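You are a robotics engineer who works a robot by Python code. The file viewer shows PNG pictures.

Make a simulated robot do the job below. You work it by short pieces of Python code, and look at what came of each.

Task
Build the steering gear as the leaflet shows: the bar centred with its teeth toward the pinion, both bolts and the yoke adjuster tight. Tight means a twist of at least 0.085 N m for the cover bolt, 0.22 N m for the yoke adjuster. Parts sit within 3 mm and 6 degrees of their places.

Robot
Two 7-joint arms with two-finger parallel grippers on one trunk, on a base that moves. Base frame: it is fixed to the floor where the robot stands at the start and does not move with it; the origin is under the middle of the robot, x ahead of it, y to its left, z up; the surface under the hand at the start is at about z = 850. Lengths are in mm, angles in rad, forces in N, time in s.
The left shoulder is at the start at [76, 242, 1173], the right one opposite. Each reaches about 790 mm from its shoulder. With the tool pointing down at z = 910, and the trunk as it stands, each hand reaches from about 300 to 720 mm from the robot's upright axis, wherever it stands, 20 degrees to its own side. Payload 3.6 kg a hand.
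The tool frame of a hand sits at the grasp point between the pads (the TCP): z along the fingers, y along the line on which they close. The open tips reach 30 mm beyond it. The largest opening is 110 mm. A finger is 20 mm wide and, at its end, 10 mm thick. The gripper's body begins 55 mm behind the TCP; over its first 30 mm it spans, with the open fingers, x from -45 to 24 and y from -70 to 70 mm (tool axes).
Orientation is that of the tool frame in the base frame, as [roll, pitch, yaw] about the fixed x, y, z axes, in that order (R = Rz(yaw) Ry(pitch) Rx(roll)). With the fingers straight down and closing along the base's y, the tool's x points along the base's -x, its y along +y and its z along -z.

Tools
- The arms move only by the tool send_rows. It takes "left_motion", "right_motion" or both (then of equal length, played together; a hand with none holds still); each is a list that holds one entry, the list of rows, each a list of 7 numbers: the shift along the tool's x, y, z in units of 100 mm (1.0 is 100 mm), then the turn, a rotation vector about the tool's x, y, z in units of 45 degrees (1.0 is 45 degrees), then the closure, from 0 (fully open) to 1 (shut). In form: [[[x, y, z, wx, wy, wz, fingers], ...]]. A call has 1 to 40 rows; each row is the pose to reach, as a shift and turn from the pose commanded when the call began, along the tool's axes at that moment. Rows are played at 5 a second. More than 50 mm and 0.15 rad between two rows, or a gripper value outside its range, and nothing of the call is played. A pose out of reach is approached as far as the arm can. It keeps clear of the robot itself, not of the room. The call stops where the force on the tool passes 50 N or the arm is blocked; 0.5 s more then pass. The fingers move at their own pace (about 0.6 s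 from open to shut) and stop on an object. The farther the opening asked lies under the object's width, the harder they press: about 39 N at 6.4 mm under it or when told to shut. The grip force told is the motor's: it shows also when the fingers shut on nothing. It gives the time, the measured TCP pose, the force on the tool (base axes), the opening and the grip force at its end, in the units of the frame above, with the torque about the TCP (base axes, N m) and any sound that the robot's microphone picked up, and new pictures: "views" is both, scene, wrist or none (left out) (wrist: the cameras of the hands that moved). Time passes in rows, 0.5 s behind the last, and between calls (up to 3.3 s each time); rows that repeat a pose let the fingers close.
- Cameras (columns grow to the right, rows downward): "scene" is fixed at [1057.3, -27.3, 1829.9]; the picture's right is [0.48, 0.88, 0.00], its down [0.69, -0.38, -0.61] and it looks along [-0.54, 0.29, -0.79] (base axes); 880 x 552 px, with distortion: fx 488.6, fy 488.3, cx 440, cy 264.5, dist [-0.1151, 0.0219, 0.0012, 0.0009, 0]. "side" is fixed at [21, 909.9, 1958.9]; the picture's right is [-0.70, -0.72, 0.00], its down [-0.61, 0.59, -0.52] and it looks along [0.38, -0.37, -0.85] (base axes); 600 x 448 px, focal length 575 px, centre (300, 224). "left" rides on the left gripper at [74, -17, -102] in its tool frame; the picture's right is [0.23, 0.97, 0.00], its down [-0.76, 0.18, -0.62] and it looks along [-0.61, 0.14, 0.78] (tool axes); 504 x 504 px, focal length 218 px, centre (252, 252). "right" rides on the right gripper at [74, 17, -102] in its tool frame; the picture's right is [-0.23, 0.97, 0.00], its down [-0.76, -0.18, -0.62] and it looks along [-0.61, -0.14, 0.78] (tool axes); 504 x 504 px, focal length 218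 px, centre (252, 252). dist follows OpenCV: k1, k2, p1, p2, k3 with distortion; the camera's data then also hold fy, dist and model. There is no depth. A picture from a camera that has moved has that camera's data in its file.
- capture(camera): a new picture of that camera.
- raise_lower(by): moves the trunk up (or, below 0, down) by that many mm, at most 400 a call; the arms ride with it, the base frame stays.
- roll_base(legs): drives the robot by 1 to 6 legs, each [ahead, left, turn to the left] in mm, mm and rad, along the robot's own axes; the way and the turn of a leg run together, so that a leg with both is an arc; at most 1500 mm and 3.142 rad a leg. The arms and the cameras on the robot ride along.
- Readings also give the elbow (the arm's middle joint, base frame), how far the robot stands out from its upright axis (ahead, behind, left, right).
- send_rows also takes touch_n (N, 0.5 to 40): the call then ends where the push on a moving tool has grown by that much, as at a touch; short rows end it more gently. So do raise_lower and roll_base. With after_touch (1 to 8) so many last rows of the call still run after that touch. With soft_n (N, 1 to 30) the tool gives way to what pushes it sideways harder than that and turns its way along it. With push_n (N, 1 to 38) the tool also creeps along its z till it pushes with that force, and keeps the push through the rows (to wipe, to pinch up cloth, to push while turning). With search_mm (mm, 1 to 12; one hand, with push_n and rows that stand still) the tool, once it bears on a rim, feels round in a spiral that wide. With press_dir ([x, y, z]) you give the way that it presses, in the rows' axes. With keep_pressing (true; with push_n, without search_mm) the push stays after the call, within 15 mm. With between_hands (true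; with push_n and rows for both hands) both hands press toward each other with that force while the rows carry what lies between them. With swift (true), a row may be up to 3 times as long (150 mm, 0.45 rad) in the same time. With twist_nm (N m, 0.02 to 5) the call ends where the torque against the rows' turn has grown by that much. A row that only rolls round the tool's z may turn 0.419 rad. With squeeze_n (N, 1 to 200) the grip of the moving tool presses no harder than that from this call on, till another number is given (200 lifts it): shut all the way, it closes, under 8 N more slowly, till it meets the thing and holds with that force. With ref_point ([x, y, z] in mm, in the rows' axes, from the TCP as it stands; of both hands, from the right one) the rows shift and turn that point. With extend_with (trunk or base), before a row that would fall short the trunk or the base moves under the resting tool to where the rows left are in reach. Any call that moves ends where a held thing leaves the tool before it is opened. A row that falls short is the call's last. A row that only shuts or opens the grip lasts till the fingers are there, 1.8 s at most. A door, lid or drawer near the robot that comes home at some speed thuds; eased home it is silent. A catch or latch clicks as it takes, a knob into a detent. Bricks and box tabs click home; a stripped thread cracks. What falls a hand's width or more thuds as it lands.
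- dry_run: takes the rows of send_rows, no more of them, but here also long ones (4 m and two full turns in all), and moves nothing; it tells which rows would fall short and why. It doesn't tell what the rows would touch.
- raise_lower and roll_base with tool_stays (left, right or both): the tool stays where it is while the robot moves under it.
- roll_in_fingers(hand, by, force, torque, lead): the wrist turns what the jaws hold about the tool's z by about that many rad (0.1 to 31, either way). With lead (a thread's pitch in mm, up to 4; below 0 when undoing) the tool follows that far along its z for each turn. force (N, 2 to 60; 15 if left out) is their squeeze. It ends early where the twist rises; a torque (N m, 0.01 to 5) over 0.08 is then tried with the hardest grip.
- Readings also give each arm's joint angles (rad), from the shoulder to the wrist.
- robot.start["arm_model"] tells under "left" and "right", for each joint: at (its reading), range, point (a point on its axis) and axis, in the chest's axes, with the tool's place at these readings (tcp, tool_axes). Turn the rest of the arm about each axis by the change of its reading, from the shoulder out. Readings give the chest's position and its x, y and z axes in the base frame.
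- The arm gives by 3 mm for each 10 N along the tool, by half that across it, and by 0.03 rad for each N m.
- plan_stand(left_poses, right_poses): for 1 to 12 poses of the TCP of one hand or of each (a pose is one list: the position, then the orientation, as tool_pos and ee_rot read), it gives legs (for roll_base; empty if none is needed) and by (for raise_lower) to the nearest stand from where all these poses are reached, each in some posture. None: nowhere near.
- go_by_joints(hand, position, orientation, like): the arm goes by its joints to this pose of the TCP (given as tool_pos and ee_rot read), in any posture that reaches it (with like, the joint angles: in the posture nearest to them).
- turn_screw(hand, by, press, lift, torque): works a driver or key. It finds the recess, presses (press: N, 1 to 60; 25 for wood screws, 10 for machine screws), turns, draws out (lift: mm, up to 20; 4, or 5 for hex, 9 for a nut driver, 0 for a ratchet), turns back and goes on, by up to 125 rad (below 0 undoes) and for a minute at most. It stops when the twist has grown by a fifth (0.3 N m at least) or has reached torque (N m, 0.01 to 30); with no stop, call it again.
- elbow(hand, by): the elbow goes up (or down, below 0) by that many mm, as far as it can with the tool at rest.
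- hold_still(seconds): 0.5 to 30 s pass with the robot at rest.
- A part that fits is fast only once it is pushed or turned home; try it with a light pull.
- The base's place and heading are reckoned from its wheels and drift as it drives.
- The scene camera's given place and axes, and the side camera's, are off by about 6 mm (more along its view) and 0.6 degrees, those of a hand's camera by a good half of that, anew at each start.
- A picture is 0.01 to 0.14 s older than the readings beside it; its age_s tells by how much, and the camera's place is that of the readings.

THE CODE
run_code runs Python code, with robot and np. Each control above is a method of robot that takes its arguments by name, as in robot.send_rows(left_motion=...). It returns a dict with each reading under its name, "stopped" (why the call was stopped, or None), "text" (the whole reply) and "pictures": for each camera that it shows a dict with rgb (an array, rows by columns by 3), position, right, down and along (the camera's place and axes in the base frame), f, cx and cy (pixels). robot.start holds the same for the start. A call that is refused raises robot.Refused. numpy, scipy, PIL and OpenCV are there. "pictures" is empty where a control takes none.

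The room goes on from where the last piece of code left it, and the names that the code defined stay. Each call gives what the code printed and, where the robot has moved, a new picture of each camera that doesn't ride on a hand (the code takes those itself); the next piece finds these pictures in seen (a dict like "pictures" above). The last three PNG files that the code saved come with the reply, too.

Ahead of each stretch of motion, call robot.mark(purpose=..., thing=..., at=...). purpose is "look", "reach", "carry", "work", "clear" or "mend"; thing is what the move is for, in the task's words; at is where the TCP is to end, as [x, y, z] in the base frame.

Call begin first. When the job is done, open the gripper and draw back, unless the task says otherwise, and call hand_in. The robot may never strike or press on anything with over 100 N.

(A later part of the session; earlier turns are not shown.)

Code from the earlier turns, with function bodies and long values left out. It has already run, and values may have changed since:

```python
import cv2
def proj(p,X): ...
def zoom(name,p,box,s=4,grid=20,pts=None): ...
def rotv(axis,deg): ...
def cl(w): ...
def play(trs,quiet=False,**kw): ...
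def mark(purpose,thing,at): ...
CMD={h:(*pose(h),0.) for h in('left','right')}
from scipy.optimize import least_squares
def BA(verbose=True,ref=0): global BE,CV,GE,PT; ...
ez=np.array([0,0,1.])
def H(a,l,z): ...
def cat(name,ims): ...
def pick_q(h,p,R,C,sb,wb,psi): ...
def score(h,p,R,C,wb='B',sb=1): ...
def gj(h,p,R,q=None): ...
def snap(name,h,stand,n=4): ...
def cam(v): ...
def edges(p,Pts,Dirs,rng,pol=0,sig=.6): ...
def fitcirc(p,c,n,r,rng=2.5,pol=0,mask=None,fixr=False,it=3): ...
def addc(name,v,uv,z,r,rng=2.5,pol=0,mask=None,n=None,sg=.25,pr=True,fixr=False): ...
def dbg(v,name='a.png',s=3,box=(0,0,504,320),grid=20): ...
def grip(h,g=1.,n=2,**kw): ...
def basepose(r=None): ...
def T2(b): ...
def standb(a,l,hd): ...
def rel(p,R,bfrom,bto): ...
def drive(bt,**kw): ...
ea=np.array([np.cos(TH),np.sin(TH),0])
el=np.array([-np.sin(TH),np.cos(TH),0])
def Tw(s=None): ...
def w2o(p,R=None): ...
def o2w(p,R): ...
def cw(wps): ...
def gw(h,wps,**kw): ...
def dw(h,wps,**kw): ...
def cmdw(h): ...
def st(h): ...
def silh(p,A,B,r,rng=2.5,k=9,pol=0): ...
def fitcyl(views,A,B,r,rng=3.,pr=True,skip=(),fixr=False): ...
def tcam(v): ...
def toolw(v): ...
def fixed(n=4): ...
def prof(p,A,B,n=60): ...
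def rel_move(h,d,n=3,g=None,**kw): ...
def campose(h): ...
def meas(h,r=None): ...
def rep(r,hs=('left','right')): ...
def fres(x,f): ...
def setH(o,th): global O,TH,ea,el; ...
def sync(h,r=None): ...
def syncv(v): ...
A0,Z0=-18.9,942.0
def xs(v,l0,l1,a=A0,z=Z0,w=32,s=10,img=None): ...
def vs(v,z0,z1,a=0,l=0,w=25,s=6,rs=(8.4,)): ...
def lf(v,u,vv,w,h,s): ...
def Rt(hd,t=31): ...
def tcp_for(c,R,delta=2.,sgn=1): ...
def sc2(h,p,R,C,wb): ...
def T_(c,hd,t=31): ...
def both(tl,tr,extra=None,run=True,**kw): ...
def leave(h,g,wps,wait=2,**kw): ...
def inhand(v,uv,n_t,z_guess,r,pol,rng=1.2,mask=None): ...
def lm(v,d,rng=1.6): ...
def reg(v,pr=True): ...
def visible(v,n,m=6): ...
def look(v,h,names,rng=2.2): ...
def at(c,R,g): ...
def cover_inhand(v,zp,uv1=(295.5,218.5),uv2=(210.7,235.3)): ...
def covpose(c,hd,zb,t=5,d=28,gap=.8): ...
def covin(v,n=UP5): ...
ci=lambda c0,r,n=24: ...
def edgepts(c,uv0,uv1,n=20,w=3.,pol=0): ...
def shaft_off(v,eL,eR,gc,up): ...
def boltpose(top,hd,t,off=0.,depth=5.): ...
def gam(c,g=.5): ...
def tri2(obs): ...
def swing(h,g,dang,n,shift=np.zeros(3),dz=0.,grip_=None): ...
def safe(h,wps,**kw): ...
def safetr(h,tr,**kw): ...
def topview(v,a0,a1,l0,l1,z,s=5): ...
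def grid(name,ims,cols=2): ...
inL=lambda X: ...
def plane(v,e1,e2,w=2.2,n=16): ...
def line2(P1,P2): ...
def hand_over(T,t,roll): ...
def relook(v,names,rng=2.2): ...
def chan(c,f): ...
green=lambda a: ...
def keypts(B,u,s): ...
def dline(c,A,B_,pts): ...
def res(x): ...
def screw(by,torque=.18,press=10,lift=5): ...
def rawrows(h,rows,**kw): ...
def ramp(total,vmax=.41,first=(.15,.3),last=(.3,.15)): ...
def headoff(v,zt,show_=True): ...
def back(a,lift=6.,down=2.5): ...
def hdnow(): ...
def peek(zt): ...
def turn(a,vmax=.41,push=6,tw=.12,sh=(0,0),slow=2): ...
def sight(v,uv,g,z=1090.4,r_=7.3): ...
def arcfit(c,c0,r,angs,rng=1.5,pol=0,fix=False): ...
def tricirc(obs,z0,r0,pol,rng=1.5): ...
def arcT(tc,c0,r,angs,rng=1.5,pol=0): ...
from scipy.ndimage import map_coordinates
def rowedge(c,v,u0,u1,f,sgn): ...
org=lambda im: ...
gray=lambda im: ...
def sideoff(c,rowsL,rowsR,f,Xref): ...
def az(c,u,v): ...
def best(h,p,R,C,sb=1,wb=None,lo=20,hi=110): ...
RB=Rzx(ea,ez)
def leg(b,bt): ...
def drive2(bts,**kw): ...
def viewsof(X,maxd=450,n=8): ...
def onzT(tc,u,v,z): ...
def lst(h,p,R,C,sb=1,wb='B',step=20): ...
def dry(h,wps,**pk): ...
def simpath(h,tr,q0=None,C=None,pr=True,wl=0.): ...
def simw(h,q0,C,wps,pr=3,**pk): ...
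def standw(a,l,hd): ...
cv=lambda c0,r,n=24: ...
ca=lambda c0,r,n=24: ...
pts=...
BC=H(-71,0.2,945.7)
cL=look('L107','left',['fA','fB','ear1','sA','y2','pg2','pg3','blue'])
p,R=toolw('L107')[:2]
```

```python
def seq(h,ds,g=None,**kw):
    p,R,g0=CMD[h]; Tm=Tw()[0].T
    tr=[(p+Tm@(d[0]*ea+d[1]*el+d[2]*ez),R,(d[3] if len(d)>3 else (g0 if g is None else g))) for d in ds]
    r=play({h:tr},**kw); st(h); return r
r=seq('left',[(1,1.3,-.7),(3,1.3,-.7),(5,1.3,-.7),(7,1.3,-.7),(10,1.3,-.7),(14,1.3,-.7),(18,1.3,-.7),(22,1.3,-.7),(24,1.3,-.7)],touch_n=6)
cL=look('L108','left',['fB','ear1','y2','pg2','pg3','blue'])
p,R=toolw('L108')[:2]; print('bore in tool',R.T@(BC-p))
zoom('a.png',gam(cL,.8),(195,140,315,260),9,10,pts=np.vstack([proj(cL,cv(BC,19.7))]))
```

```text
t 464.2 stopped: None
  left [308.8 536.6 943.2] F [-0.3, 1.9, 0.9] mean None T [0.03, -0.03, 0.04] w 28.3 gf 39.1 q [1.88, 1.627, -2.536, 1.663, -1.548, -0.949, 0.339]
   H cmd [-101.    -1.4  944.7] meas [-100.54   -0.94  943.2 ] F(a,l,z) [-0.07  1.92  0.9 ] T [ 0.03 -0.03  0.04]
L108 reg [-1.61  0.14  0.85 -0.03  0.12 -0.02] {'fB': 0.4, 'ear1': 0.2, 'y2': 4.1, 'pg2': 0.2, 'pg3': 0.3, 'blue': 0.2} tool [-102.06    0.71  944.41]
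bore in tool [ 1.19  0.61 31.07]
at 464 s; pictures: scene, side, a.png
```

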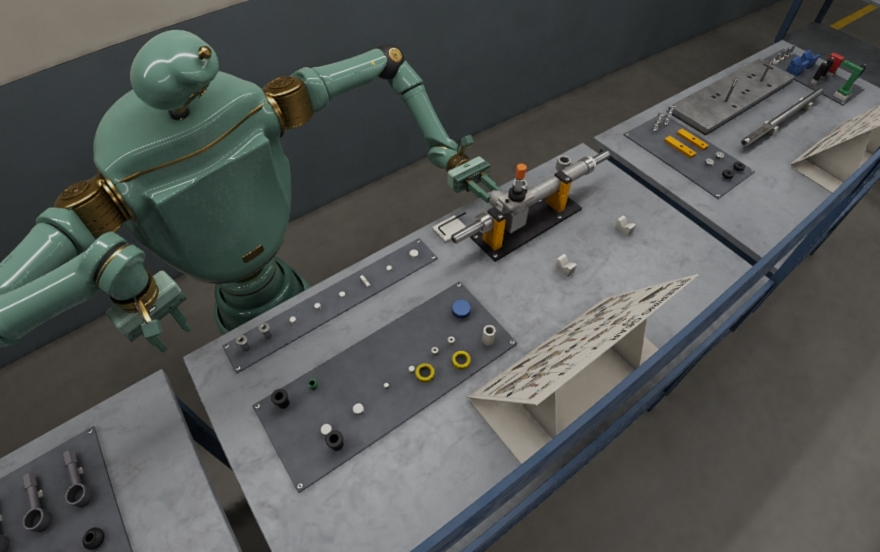

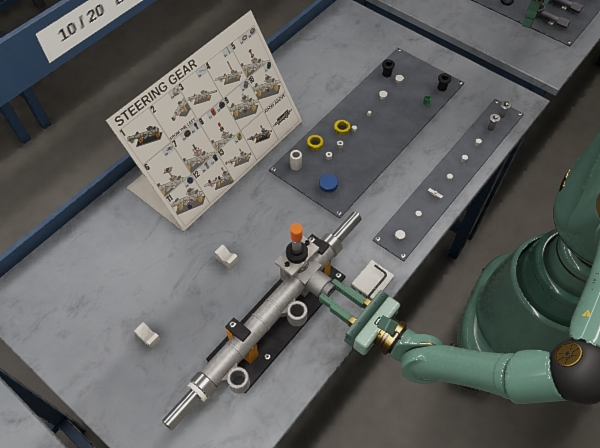

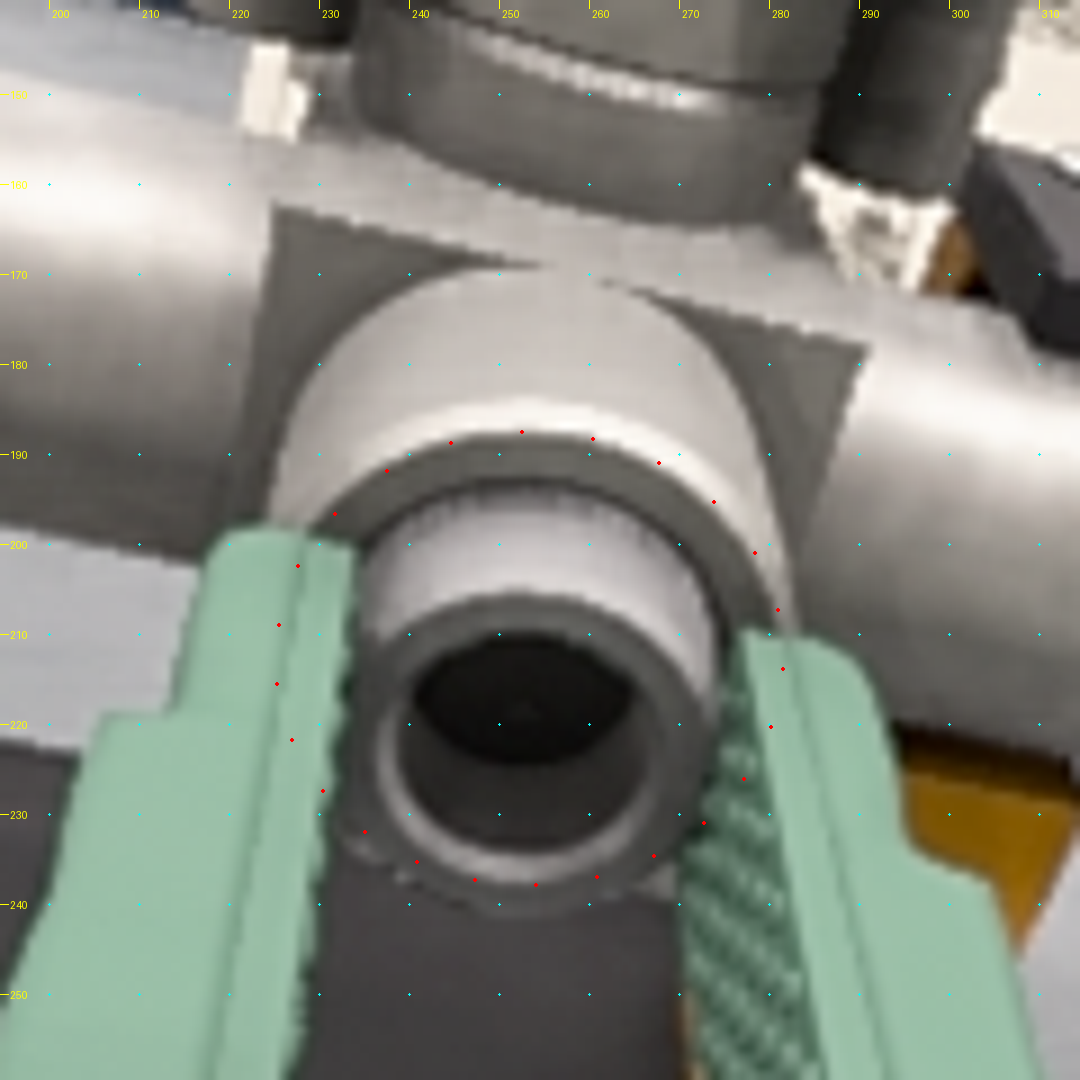

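```python
tc=tcam('L108')
for z in (31,33,35,37):
    print(z,proj(tc,np.array([0.5-8.9,0,z])).round(1))
print('mouth',proj(tc,np.array([0.5-8.9,0,21.5])).round(1))
mark('work','yoke',H(-91,0,944))
g1=cl(36)
r=seq('left',[(0,.5,.5,g1),(0,.5,.5,g1),(-7,.5,.5,g1),(-14,.5,.5,g1),(-14,.5,.5,1.),(-14,.5,.5,1.)])
cL=look('L109','left',['fB','ear1','pg2','pg3','blue'])
p,R=toolw('L109')[:2]; print('bore in tool',R.T@(BC-p))
zoom('a.png',gam(cL,.8),(195,140,315,260),9,10,pts=np.vstack([proj(cL,cv(BC,19.7))]))
```

```text
31 [249.5 226. ]
33 [249.5 224.5]
35 [249.5 223.1]
37 [249.5 221.7]
mouth [249.5 233.3]
t 466.4 stopped: None
  left [294.2 534.5 946. ] F [-0.5, 0.1, -0.7] mean [0.41, 0.1, 0.03] T [0.0, 0.0, 0.04] w 0.0 gf 30.1 q [1.847, 1.674, -2.499, 1.686, -1.602, -0.929, 0.344]
   H cmd [-115.    -0.9  945.2] meas [-115.28   -1.61  946.  ] F(a,l,z) [-0.48  0.16 -0.7 ] T [0.   0.   0.04]
L109 reg [-0.62  0.58  0.18 -0.03  0.1   0.12] {'fB': 0.3, 'ear1': 0.2, 'pg2': 0.1, 'pg3': 0.2, 'blue': 0.4} tool [-116.36   -0.15  945.74]
bore in tool [ 0.21 -0.17 45.36]
at 466 s; pictures: scene, side, a.png
```

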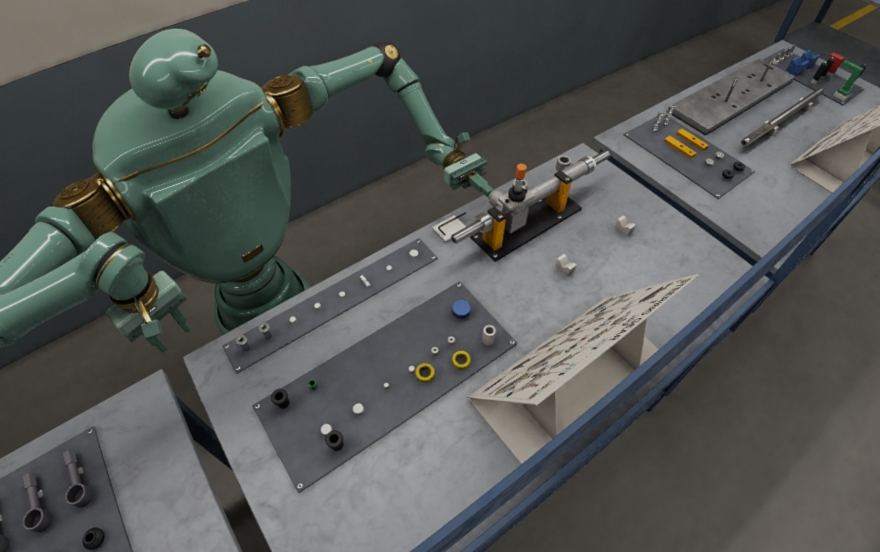

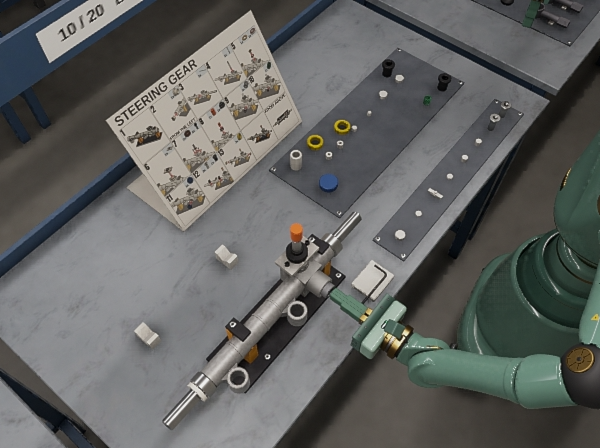

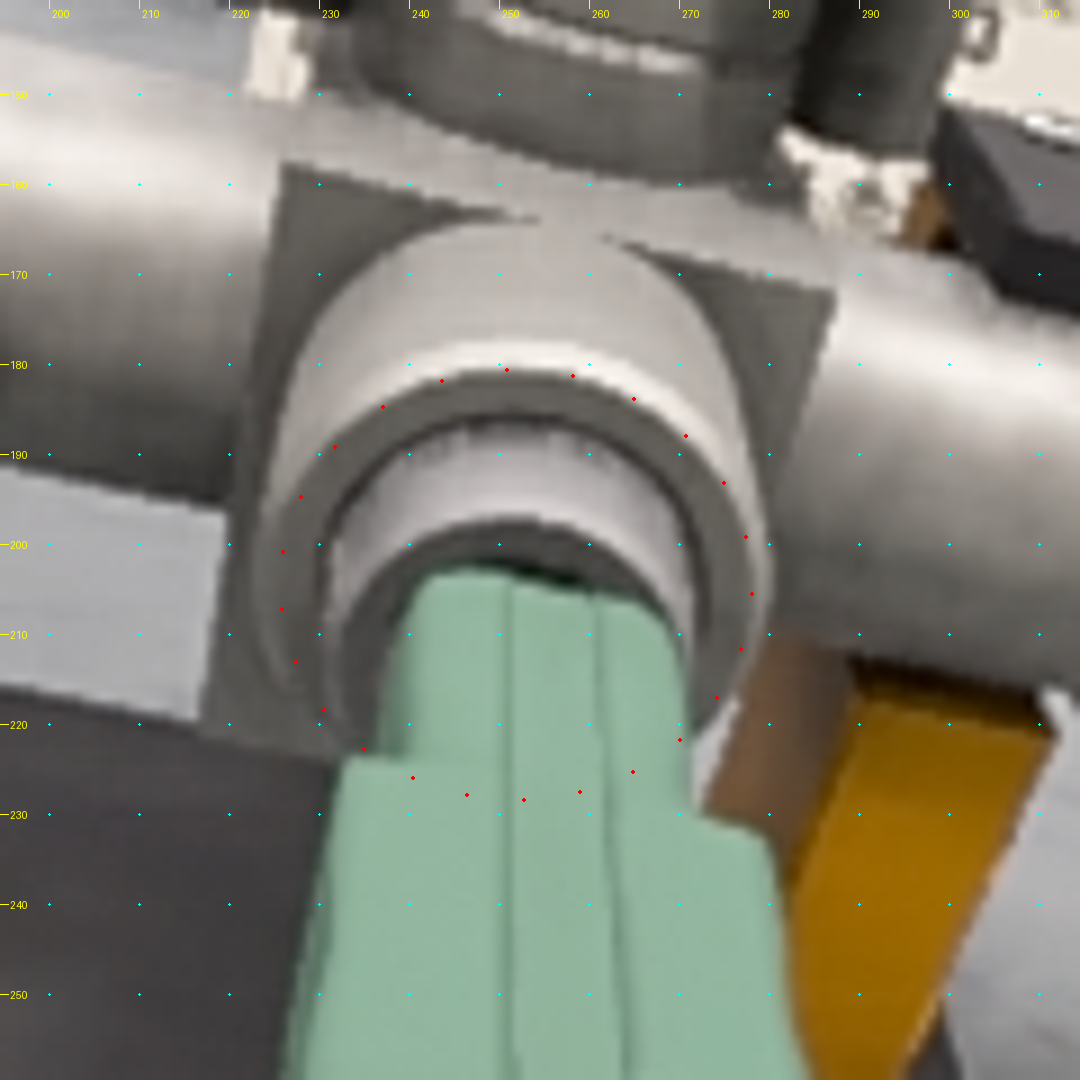

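```python
r=seq('left',[(d,0,1.0) for d in (4,8,12,15,18,21,23,25,27,29,31)],touch_n=8)
cL=look('L110','left',['fB','ear1','pg2','pg3','blue'])
p,R=toolw('L110')[:2]; print('bore in tool',R.T@(BC-p))
zoom('a.png',gam(cL,.8),(195,140,315,260),9,10,pts=np.vstack([proj(cL,cv(BC,19.7))]))
```

```text
t 469.4 stopped: stopped in row 11 (left hand): the force on the tool changed by as much as was asked; the commanded pose now lies on the row's line, as far along as the tool got
  left [318.8 538.3 946.2] F [-4.0, 0.6, 1.5] mean None T [-0.02, -0.03, -0.01] w 0.0 gf 29.9 q [1.834, 1.581, -2.503, 1.642, -1.503, -0.953, 0.325]
   H cmd [-88.79  -0.23 945.94] meas [-90.42  -0.23 946.2 ] F(a,l,z) [-3.9   1.08  1.5 ] T [-0.02 -0.03 -0.01]
L110 reg [-0.65  0.72  0.07 -0.06  0.07  0.07] {'fB': 0.3, 'ear1': 0.2, 'pg2': 0.4, 'blue': 0.5} tool [-90.95   0.59 946.23]
bore in tool [-0.46  0.47 19.95]
at 469 s; pictures: scene, side, a.png
```

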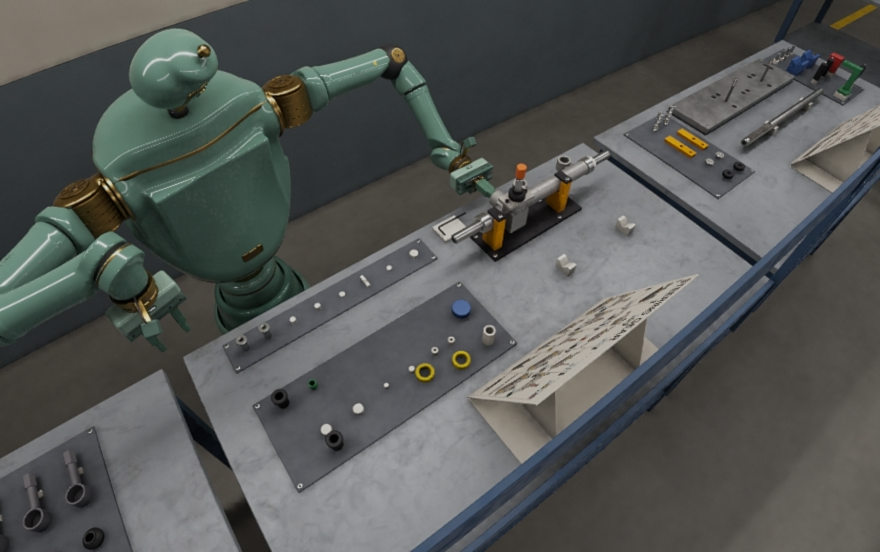

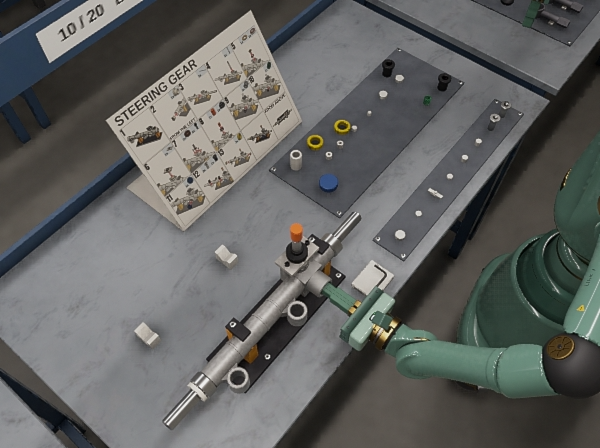

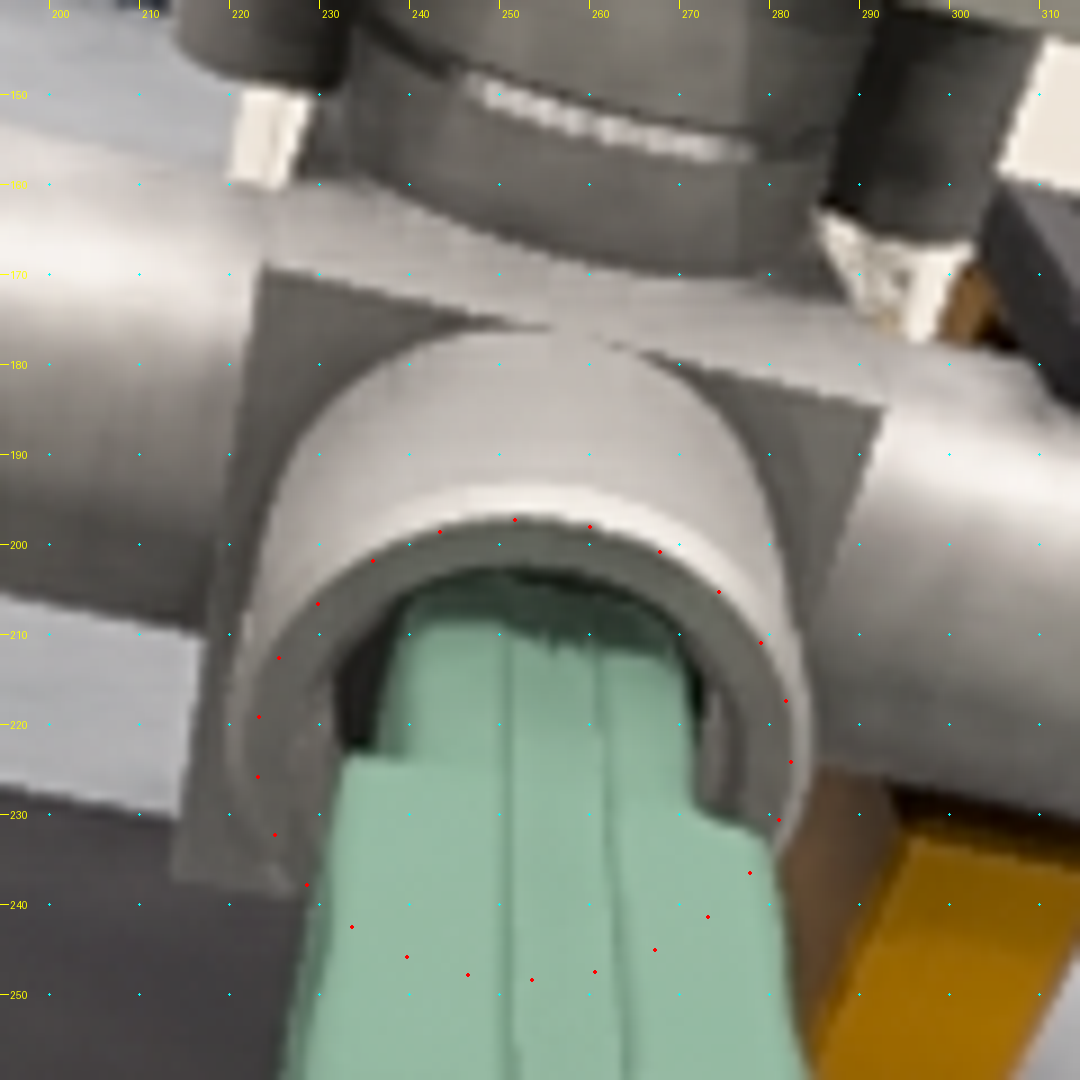

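```python
ims=[]
for v in ('R15','R14','L104'):
    c=cam(v); uv=proj(c,H(72,-615,868)); u,w_=int(uv[0]),int(uv[1]); hw=30 if v!='L104' else 20
    print(v,(u-hw,w_-hw))
    ims.append(zoom(None,c,(u-hw,w_-hw,u+hw,w_+hw),600/(2*hw),10,pts=np.vstack([proj(c,ci(H(72,-615,876),8)),proj(c,ci(H(72,-615,854.4),8))])))
cat('a.png',ims)
```

```text
R15 (400, 79)
R14 (352, 110)
L104 (394, 262)
at 469 s; pictures: a.png
```

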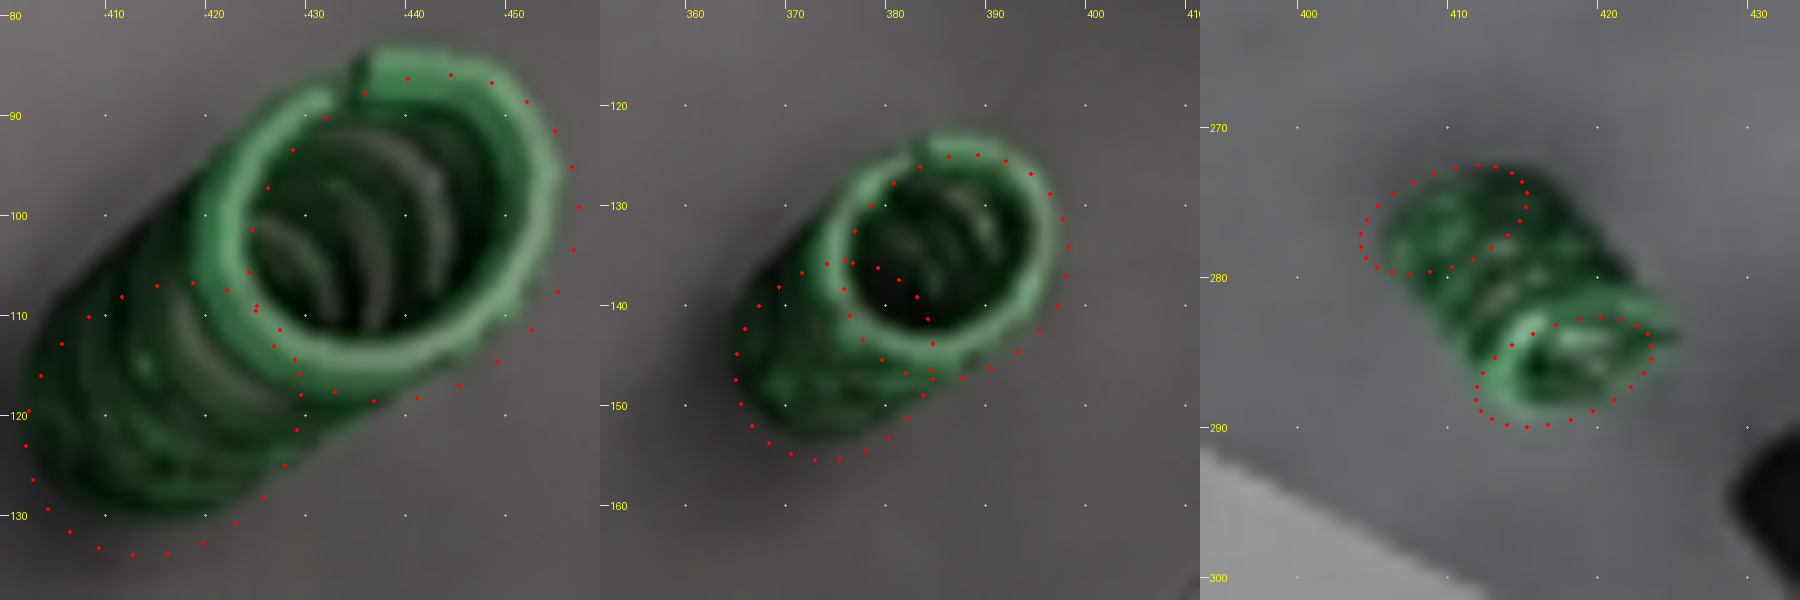

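```python
tc=tcam('L108'); zz=np.array([0,0,1.])
g_=tc['rgb'].astype(float).mean(2)
for v in ('L106','L107','L108'):
    tc=tcam(v); g_=tc['rgb'].astype(float).mean(2)
    ys=np.arange(-17,17.01,.5); pr=[map_coordinates(g_,proj(tc,np.array([0.5,y,21.]))[::-1,None],order=1)[0] for y in ys]
    print(v,' '.join('%g:%d'%(y,p_) for y,p_ in zip(ys,pr) if 7<=abs(y)<=12))
ims=[]
for v in ('L105','L106','L99'):
    c=cam(v); uv=proj(c,PT['blue']-ez*8); u,w_=int(uv[0]),int(uv[1]); hw=18
    ims.append(zoom(None,gam(c,.7),(u-hw,w_-hw,u+hw,w_+hw),600/(2*hw),10,pts=np.vstack([proj(c,ci(PT['blue'],20)),proj(c,ci(PT['blue']-ez*18.3,20))])))
cat('a.png',ims)
print(viewsof(PT['blue'],330,20))
```

```text
L106 -12:34 -11.5:36 -11:38 -10.5:51 -10:60 -9.5:51 -9:22 -8.5:7 -8:4 -7.5:4 -7:3 7:6 7.5:6 8:5 8.5:5 9:12 9.5:27 10:46 10.5:49 11:47 11.5:42 12:41
L107 -12:36 -11.5:37 -11:39 -10.5:52 -10:60 -9.5:51 -9:23 -8.5:8 -8:4 -7.5:4 -7:3 7:6 7.5:6 8:6 8.5:6 9:13 9.5:28 10:46 10.5:48 11:46 11.5:43 12:44
L108 -12:40 -11.5:41 -11:44 -10.5:60 -10:70 -9.5:63 -9:42 -8.5:31 -8:27 -7.5:24 -7:20 7:26 7.5:27 8:27 8.5:28 9:32 9.5:40 10:51 10.5:52 11:50 11.5:47 12:47
[(149, 'R92', array([168.5, 185.8])), (173, 'R91', array([184.1, 170.3])), (175, 'R93', array([180.2, 168.8])), (233, 'R27', array([278. , 262.5])), (237, 'L104', array([195.6, 120.5])), (297, 'L18', array([328.2, 175.4])), (308, 'R5', array([367.9, 200.1]))]
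at 469 s; pictures: a.png
```

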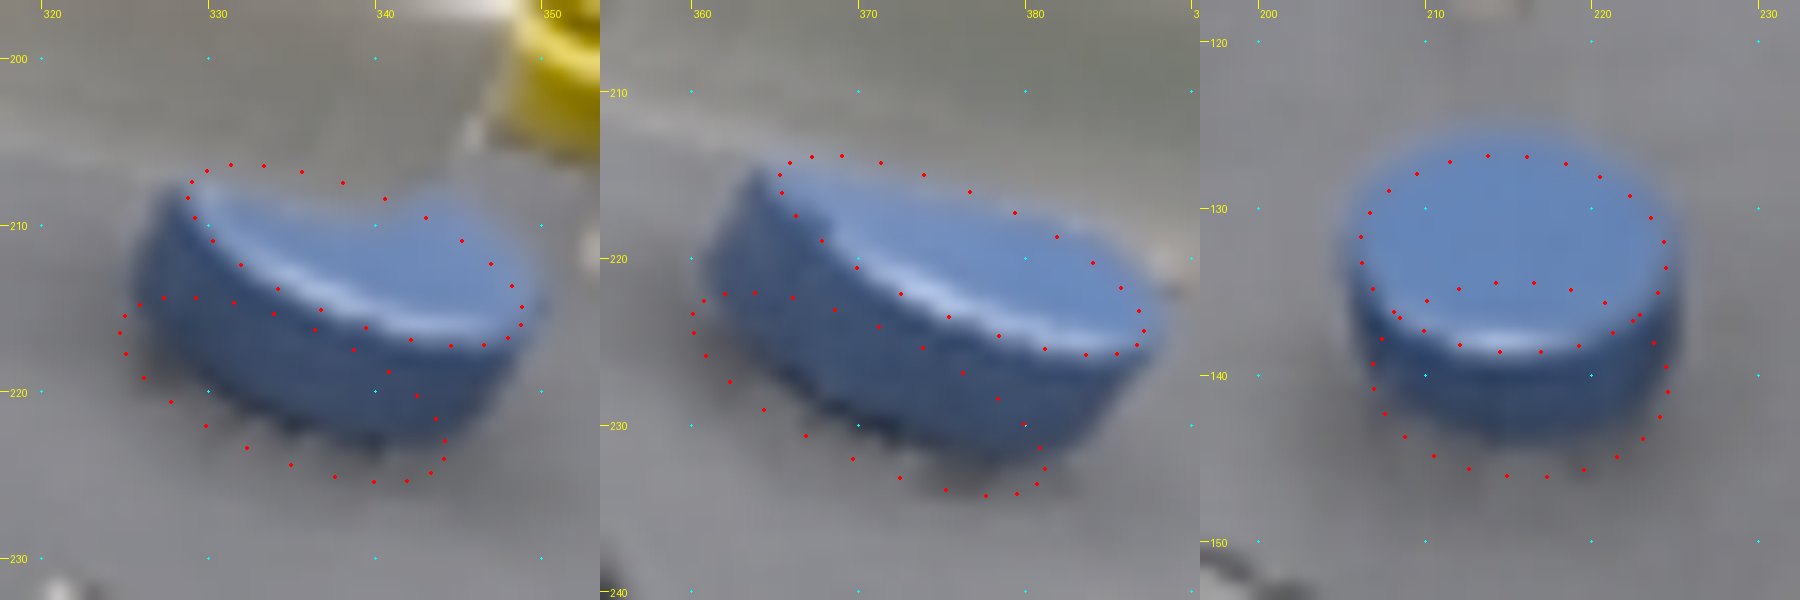

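```python
mark('reach','spring',H(72,-615,904))
p,R=cmdw('left')[:2]; RSp=Rt(-75,0); g1=cl(28)
w=[(p-30*ea,R,1.),(H(-135,-25,965),RB,1.),(H(-110,-130,1020),rotv(ez,-10)@Rt(0,68),g1),(H(30,-330,1010),rotv(el,-20)@Rt(-40,0),g1),(H(72,-600,945),RSp,g1)]
print(dry('left',w,v=42,w=.14,blend=25))
r=safe('left',w,v=42,w=.14,blend=25)
cL=look('L111','left',['pg1','pg2','pg3','pg4','sC','p3','p4','p5','y2'])
zoom('a.png',cL,(0,0,504,300),3,20)
```

```text
(21, 'every row is in reach')
t 475.0 stopped: None
  left [536.2 -44.3 945.2] F [-0.2, 0.2, 0.2] mean None T [0.0, 0.0, -0.01] w 27.7 gf 0.1 q [1.738, -0.19, -1.778, 0.939, -1.948, 1.688, -0.885]
   H cmd [  72. -600.  945.] meas [  69.12 -601.25  945.2 ] F(a,l,z) [-0.17  0.22  0.2 ] T [ 0.    0.   -0.01]
L111 reg [-0.97  0.25  0.17 -0.19 -0.16 -0.1 ] {'pg1': 0.3, 'pg3': 0.1, 'pg4': 0.4, 'sC': 0.6, 'p5': 0.8} tool [  68.52 -600.7   946.91]
at 475 s; pictures: scene, side, a.png
```

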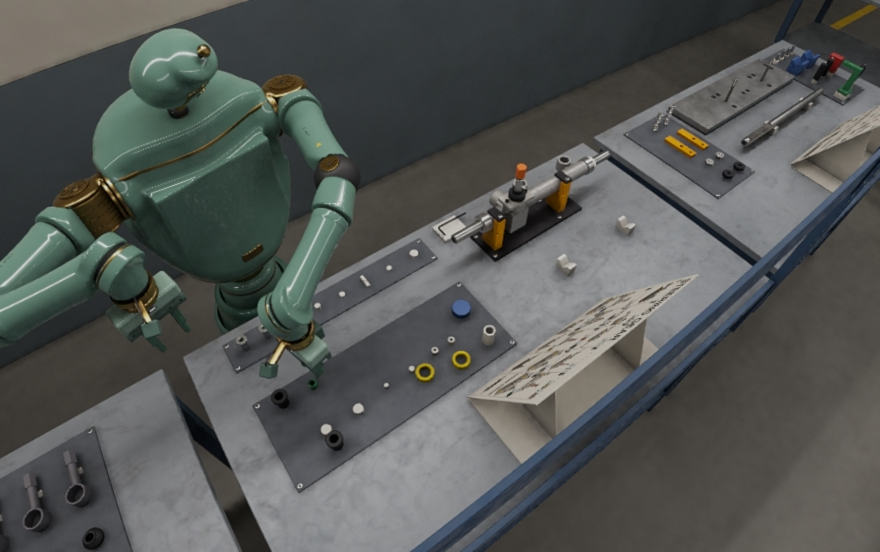

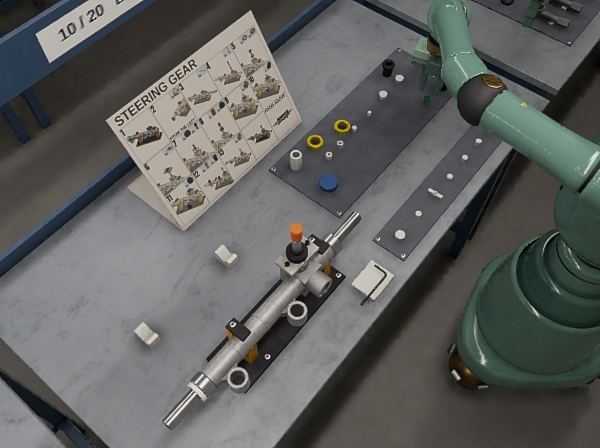

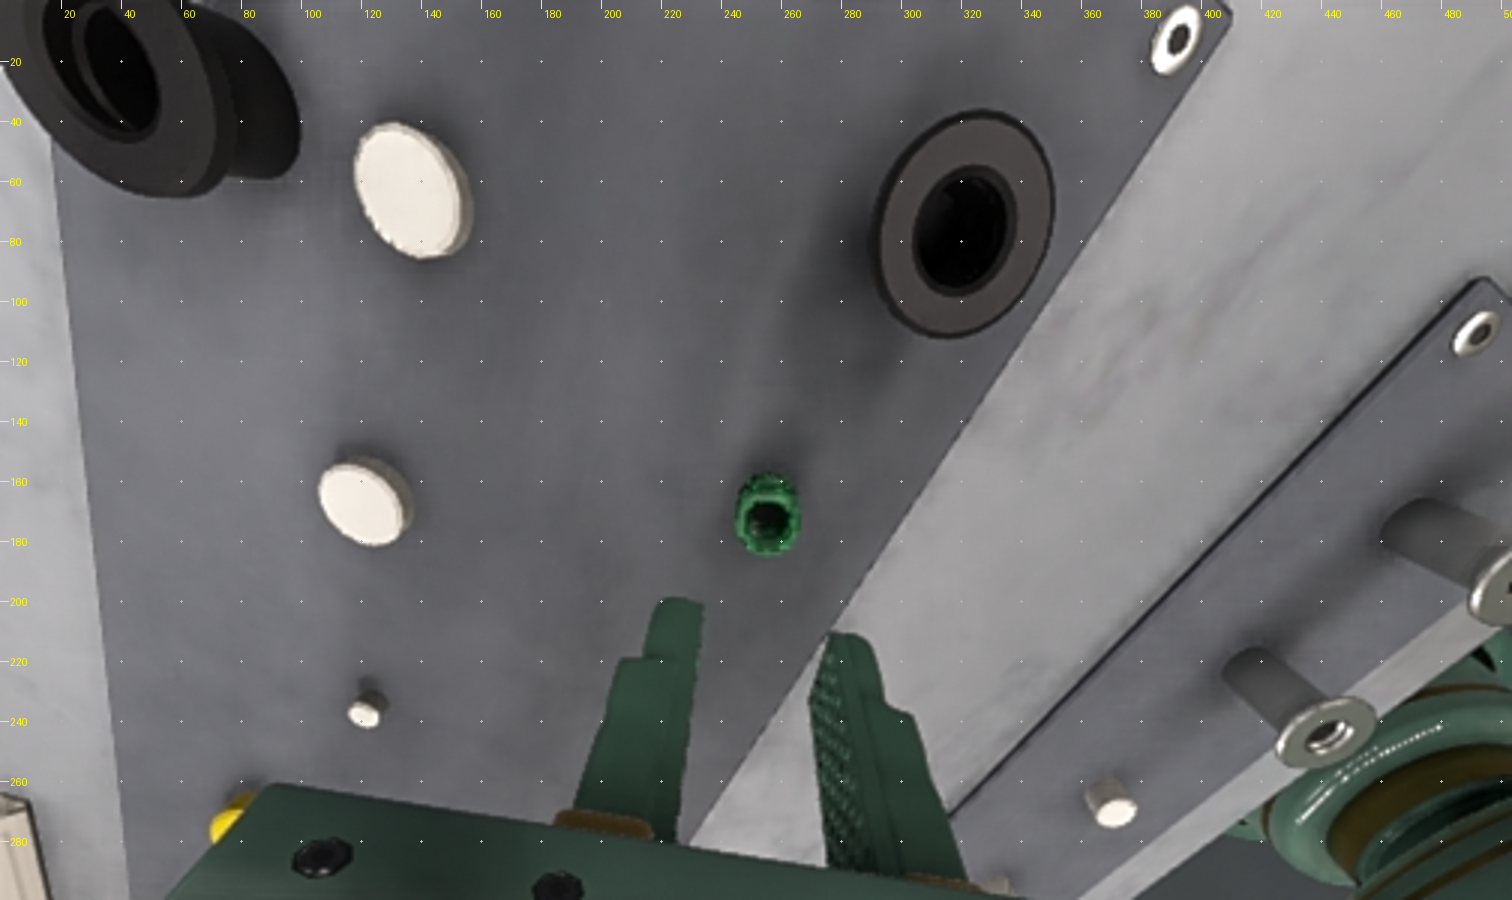

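```python
cL=relook('L111',['pg1','pg3','pg4','sC','p5','tC'])
def hullfit(views,x0,f,pr=True,fixr=None,zb=854.4):
    """fit a standing cylinder (a,l,top,r) to outline points"""
    P=[]
    for v in views:
        c=cam(v); g=f(c['rgb'].astype(float)); ctr=proj(c,H(x0[0],x0[1],(x0[2]+zb)/2))
        hull=cv2.convexHull(np.vstack([proj(c,ci(H(x0[0],x0[1],z),x0[3],48)) for z in (zb,x0[2])]).astype(np.float32))[:,0]
        pts=[]
        for t in np.linspace(0,2*np.pi,48,endpoint=False):
            e=np.array([np.cos(t),np.sin(t)]); s=np.arange(0,60,.1); ins=[cv2.pointPolygonTest(hull,tuple(map(float,ctr+k*e)),False)>=0 for k in s]; s0=s[np.sum(ins)-1]
            s=np.arange(max(0,s0-4),s0+5,.1); pr_=map_coordinates(g,(ctr+s[:,None]*e)[:,::-1].T,order=1); th=(pr_[-8:].mean()+np.percentile(pr_,80))/2
            i=np.where(pr_>th)[0]
            if len(i): pts.append(ctr+s[i[-1]]*e)
        P.append((c,np.array(pts)))
    def res(x):
        out=[]
        for c,pts in P:
            hull=cv2.convexHull(np.vstack([proj(c,ci(H(x[0],x[1],z),fixr or x[3],48)) for z in (zb,x[2])]).astype(np.float32))[:,0]
            out+=[cv2.pointPolygonTest(hull,tuple(map(float,p_)),True) for p_ in pts]
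        return np.array(out)
    s=least_squares(res,x0,loss='soft_l1',f_scale=.4,diff_step=None,x_scale=1.,jac=lambda x:np.array([(res(x+.05*e)-res(x-.05*e))/.1 for e in np.eye(4)]).T)
    if pr: print(views,s.x,'rms',np.std(s.fun).round(2))
    return s.x,P
grn=lambda im:(im[...,1]-(im[...,0]+im[...,2])/2)/(im.sum(-1)/3+15)
x0=np.array([73,-615.5,875,8.3])
for vs_ in (['L111'],['L104'],['R15'],['R14'],['L111','L104'],['L111','R15','R14','L104']):
    x,P=hullfit(vs_,x0,grn)
ims=[]
for c,pts in P:
    u,w_=pts.mean(0).astype(int); hw=int(np.ptp(pts,axis=0).max()*.7)
    ims.append(zoom(None,c,(u-hw,w_-hw,u+hw,w_+hw),450/(2*hw),0,pts=np.vstack([proj(c,ci(H(x[0],x[1],z),x[3])) for z in (854.4,x[2])])))
cat('a.png',ims)
```

```text
L111 reg [-1.15  0.12 -0.   -0.14 -0.22 -0.12] {'pg1': 0.3, 'pg3': 0.1, 'pg4': 0.4, 'sC': 0.9, 'p5': 0.6, 'tC': 0.3} tool [  68.46 -600.73  946.75]
['L111'] [  72.68 -614.31  869.86    9.  ] rms 0.2
['L104'] [  72.88 -618.16  873.41    8.22] rms 0.2
['R15'] [  73.2  -616.53  873.85    8.46] rms 0.44
['R14'] [  73.08 -616.87  872.59    8.67] rms 0.41
['L111', 'L104'] [  73.34 -615.45  875.2     8.31] rms 0.51
['L111', 'R15', 'R14', 'L104'] [  73.34 -615.84  875.11    8.29] rms 0.57
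at 475 s; pictures: a.png
```

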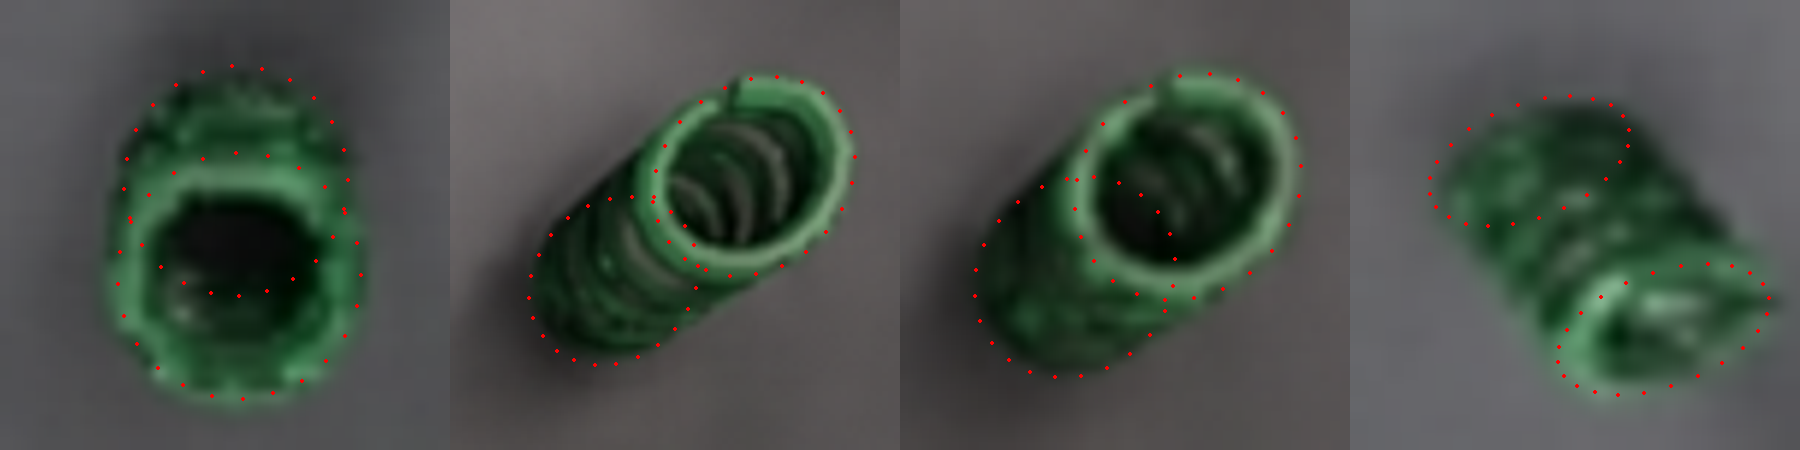

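```python
SP=H(73.3,-615.4,875.3)
g2=cl(8)
r=safe('left',[(H(75,-615.3,920),RSp,g2),(H(75.3,-615.3,909.5),RSp,g2)],v=20,blend=8)
cL=look('L112','left',['pg1','pg3','pg4','sC','p5','tC'])
p,R=toolw('L112')[:2]; print('spring in tool',R.T@(SP-p))
zoom('a.png',cL,(200,160,300,260),9,10,pts=np.vstack([proj(cL,ci(SP-ez*z,8.4)) for z in (0,20.9)]))
```

```text
t 476.3 stopped: None
  left [542.  -58.4 909.9] F [-1.1, 0.2, 0.2] mean None T [-0.01, 0.01, -0.01] w 7.6 gf 0.0 q [1.655, -0.274, -1.806, 0.794, -1.955, 1.639, -0.916]
   H cmd [  75.3 -615.3  909.5] meas [  73.52 -615.85  909.9 ] F(a,l,z) [-1.07  0.33  0.2 ] T [-0.01  0.01 -0.01]
L112 reg [-0.26  1.49  1.48  0.04  0.02  0.05] {'pg3': 0.1, 'pg4': 0.2, 'sC': 0.1} tool [  72.87 -614.51  910.08]
spring in tool [ 0.92 -0.21 34.78]
at 476 s; pictures: scene, side, a.png
```

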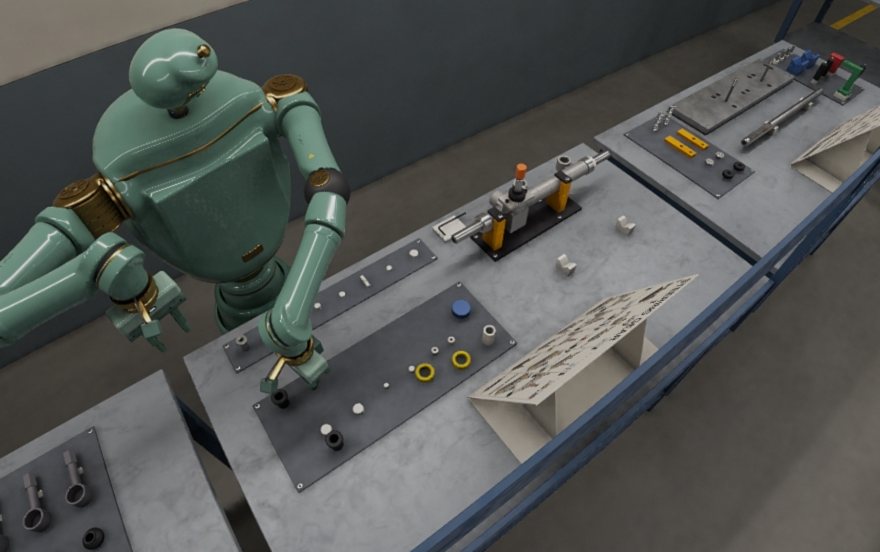

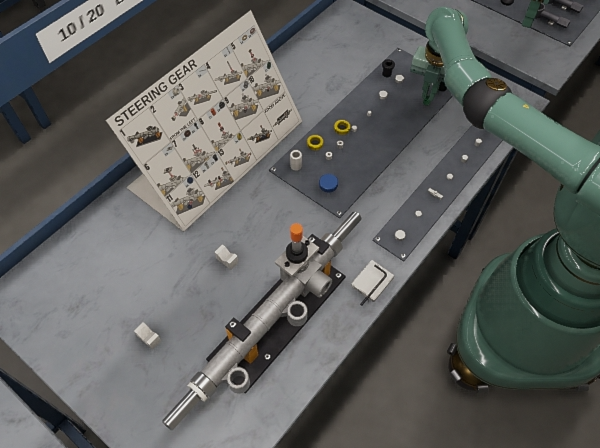

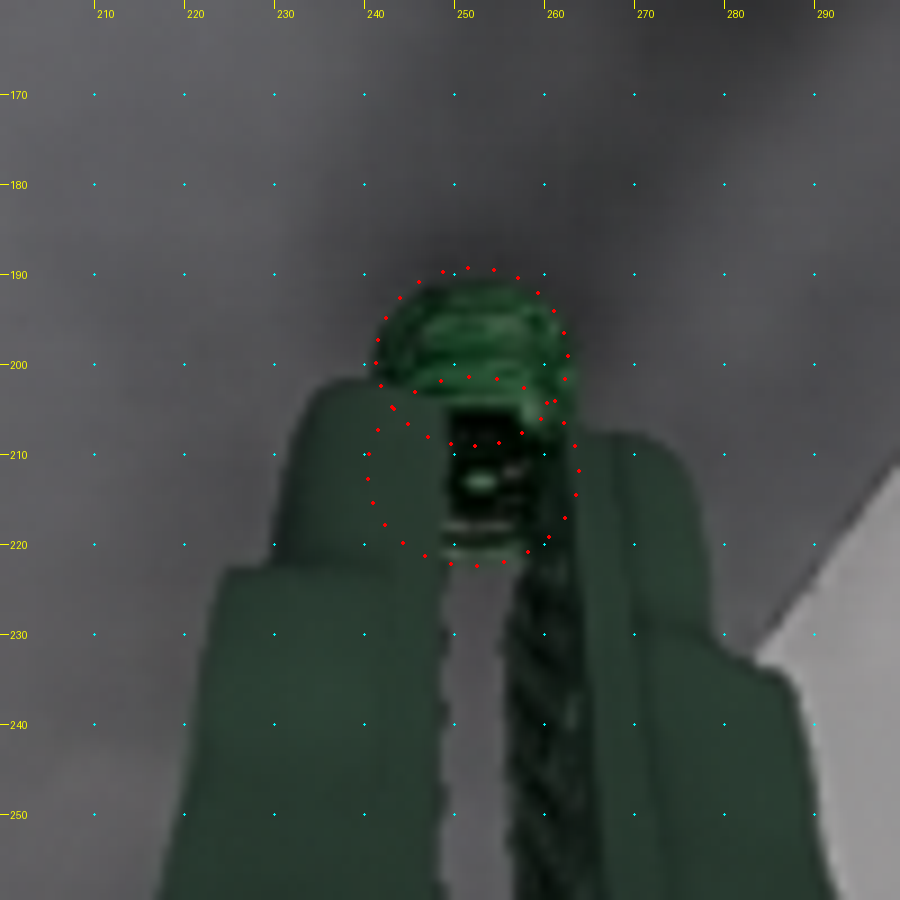

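```python
r=seq('left',[(0,-.4,-d) for d in (2,3.2,4,4.8,5.6,6.4,7.2,8,8.8,9.6,10.4)],touch_n=2.5)
cL=look('L113','left',['pg3','pg4','sC'])
p,R=toolw('L113')[:2]; print('spring in tool',R.T@(SP-p))
```

```text
t 477.9 stopped: stopped in row 5 (left hand): the force on the tool changed by as much as was asked; the commanded pose now lies on the row's line, as far along as the tool got
  left [541.4 -58.3 905.1] F [0.1, -0.9, 2.0] mean None T [0.02, -0.01, 0.04] w 7.6 gf 0.0 q [1.648, -0.274, -1.808, 0.794, -1.957, 1.632, -0.911]
   H cmd [  73.22 -615.93  904.45] meas [  72.93 -615.69  905.1 ] F(a,l,z) [-0.01 -0.91  2.  ] T [ 0.02 -0.01  0.04]
L113 reg [-1.12  1.12  1.41  0.02  0.07  0.08] {'pg3': 0.1, 'pg4': 0.2, 'sC': 0.1} tool [  72.3  -614.93  906.89]
spring in tool [ 0.66 -0.85 31.59]
at 478 s; pictures: scene, side
```

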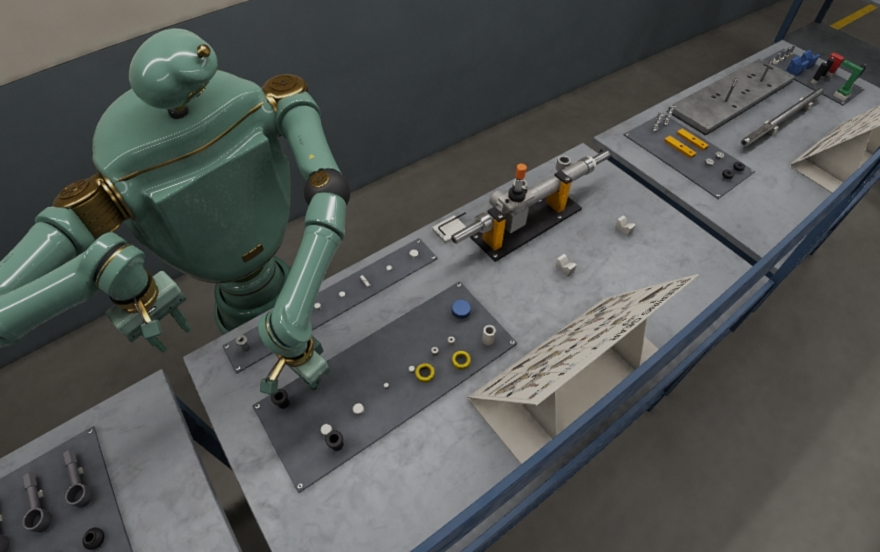

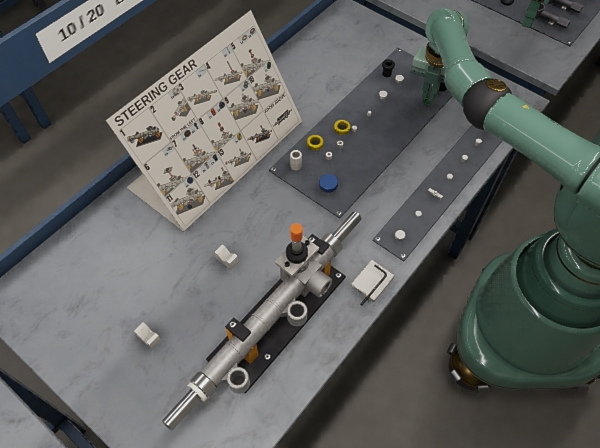

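```python
g1=cl(25)
r=seq('left',[(0.2,0,2.8),(0.2,0,2.8,g1),(0.2,0,2.8,g1),(0.4,-.2,-1.8,g1)])
cL=look('L114','left',['pg3','pg4','sC'])
x,P=hullfit(['L114'],np.array([73.3,-615.4,876.4,8.5]),grn)
p,R=toolw('L114')[:2]; print('spring in tool',R.T@(H(x[0],x[1],876.4)-p),R.T@(SP-p))
zoom('a.png',cL,(200,160,300,260),9,10,pts=np.vstack([proj(cL,ci(H(x[0],x[1],z),8.5)) for z in (876.4,854.4)]))
```

```text
t 479.3 stopped: None
  left [542.2 -59.  905.5] F [-0.3, 0.7, -0.3] mean None T [-0.03, 0.01, 0.01] w 24.6 gf 0.1 q [1.646, -0.278, -1.81, 0.789, -1.957, 1.63, -0.913]
   H cmd [  73.62 -616.13  902.65] meas [  73.66 -616.47  905.5 ] F(a,l,z) [-0.21  0.73 -0.3 ] T [-0.03  0.01  0.01]
L114 reg [-0.82  0.5   0.66 -0.04  0.08 -0.04] {'pg3': 0.3, 'pg4': 0.2, 'sC': 0.1} tool [  72.39 -615.64  905.83]
['L114'] [  72.43 -614.38  874.39    8.58] rms 0.31
spring in tool [-1.22 -0.37 29.43] [-0.01 -0.95 30.53]
at 479 s; pictures: scene, side, a.png
```

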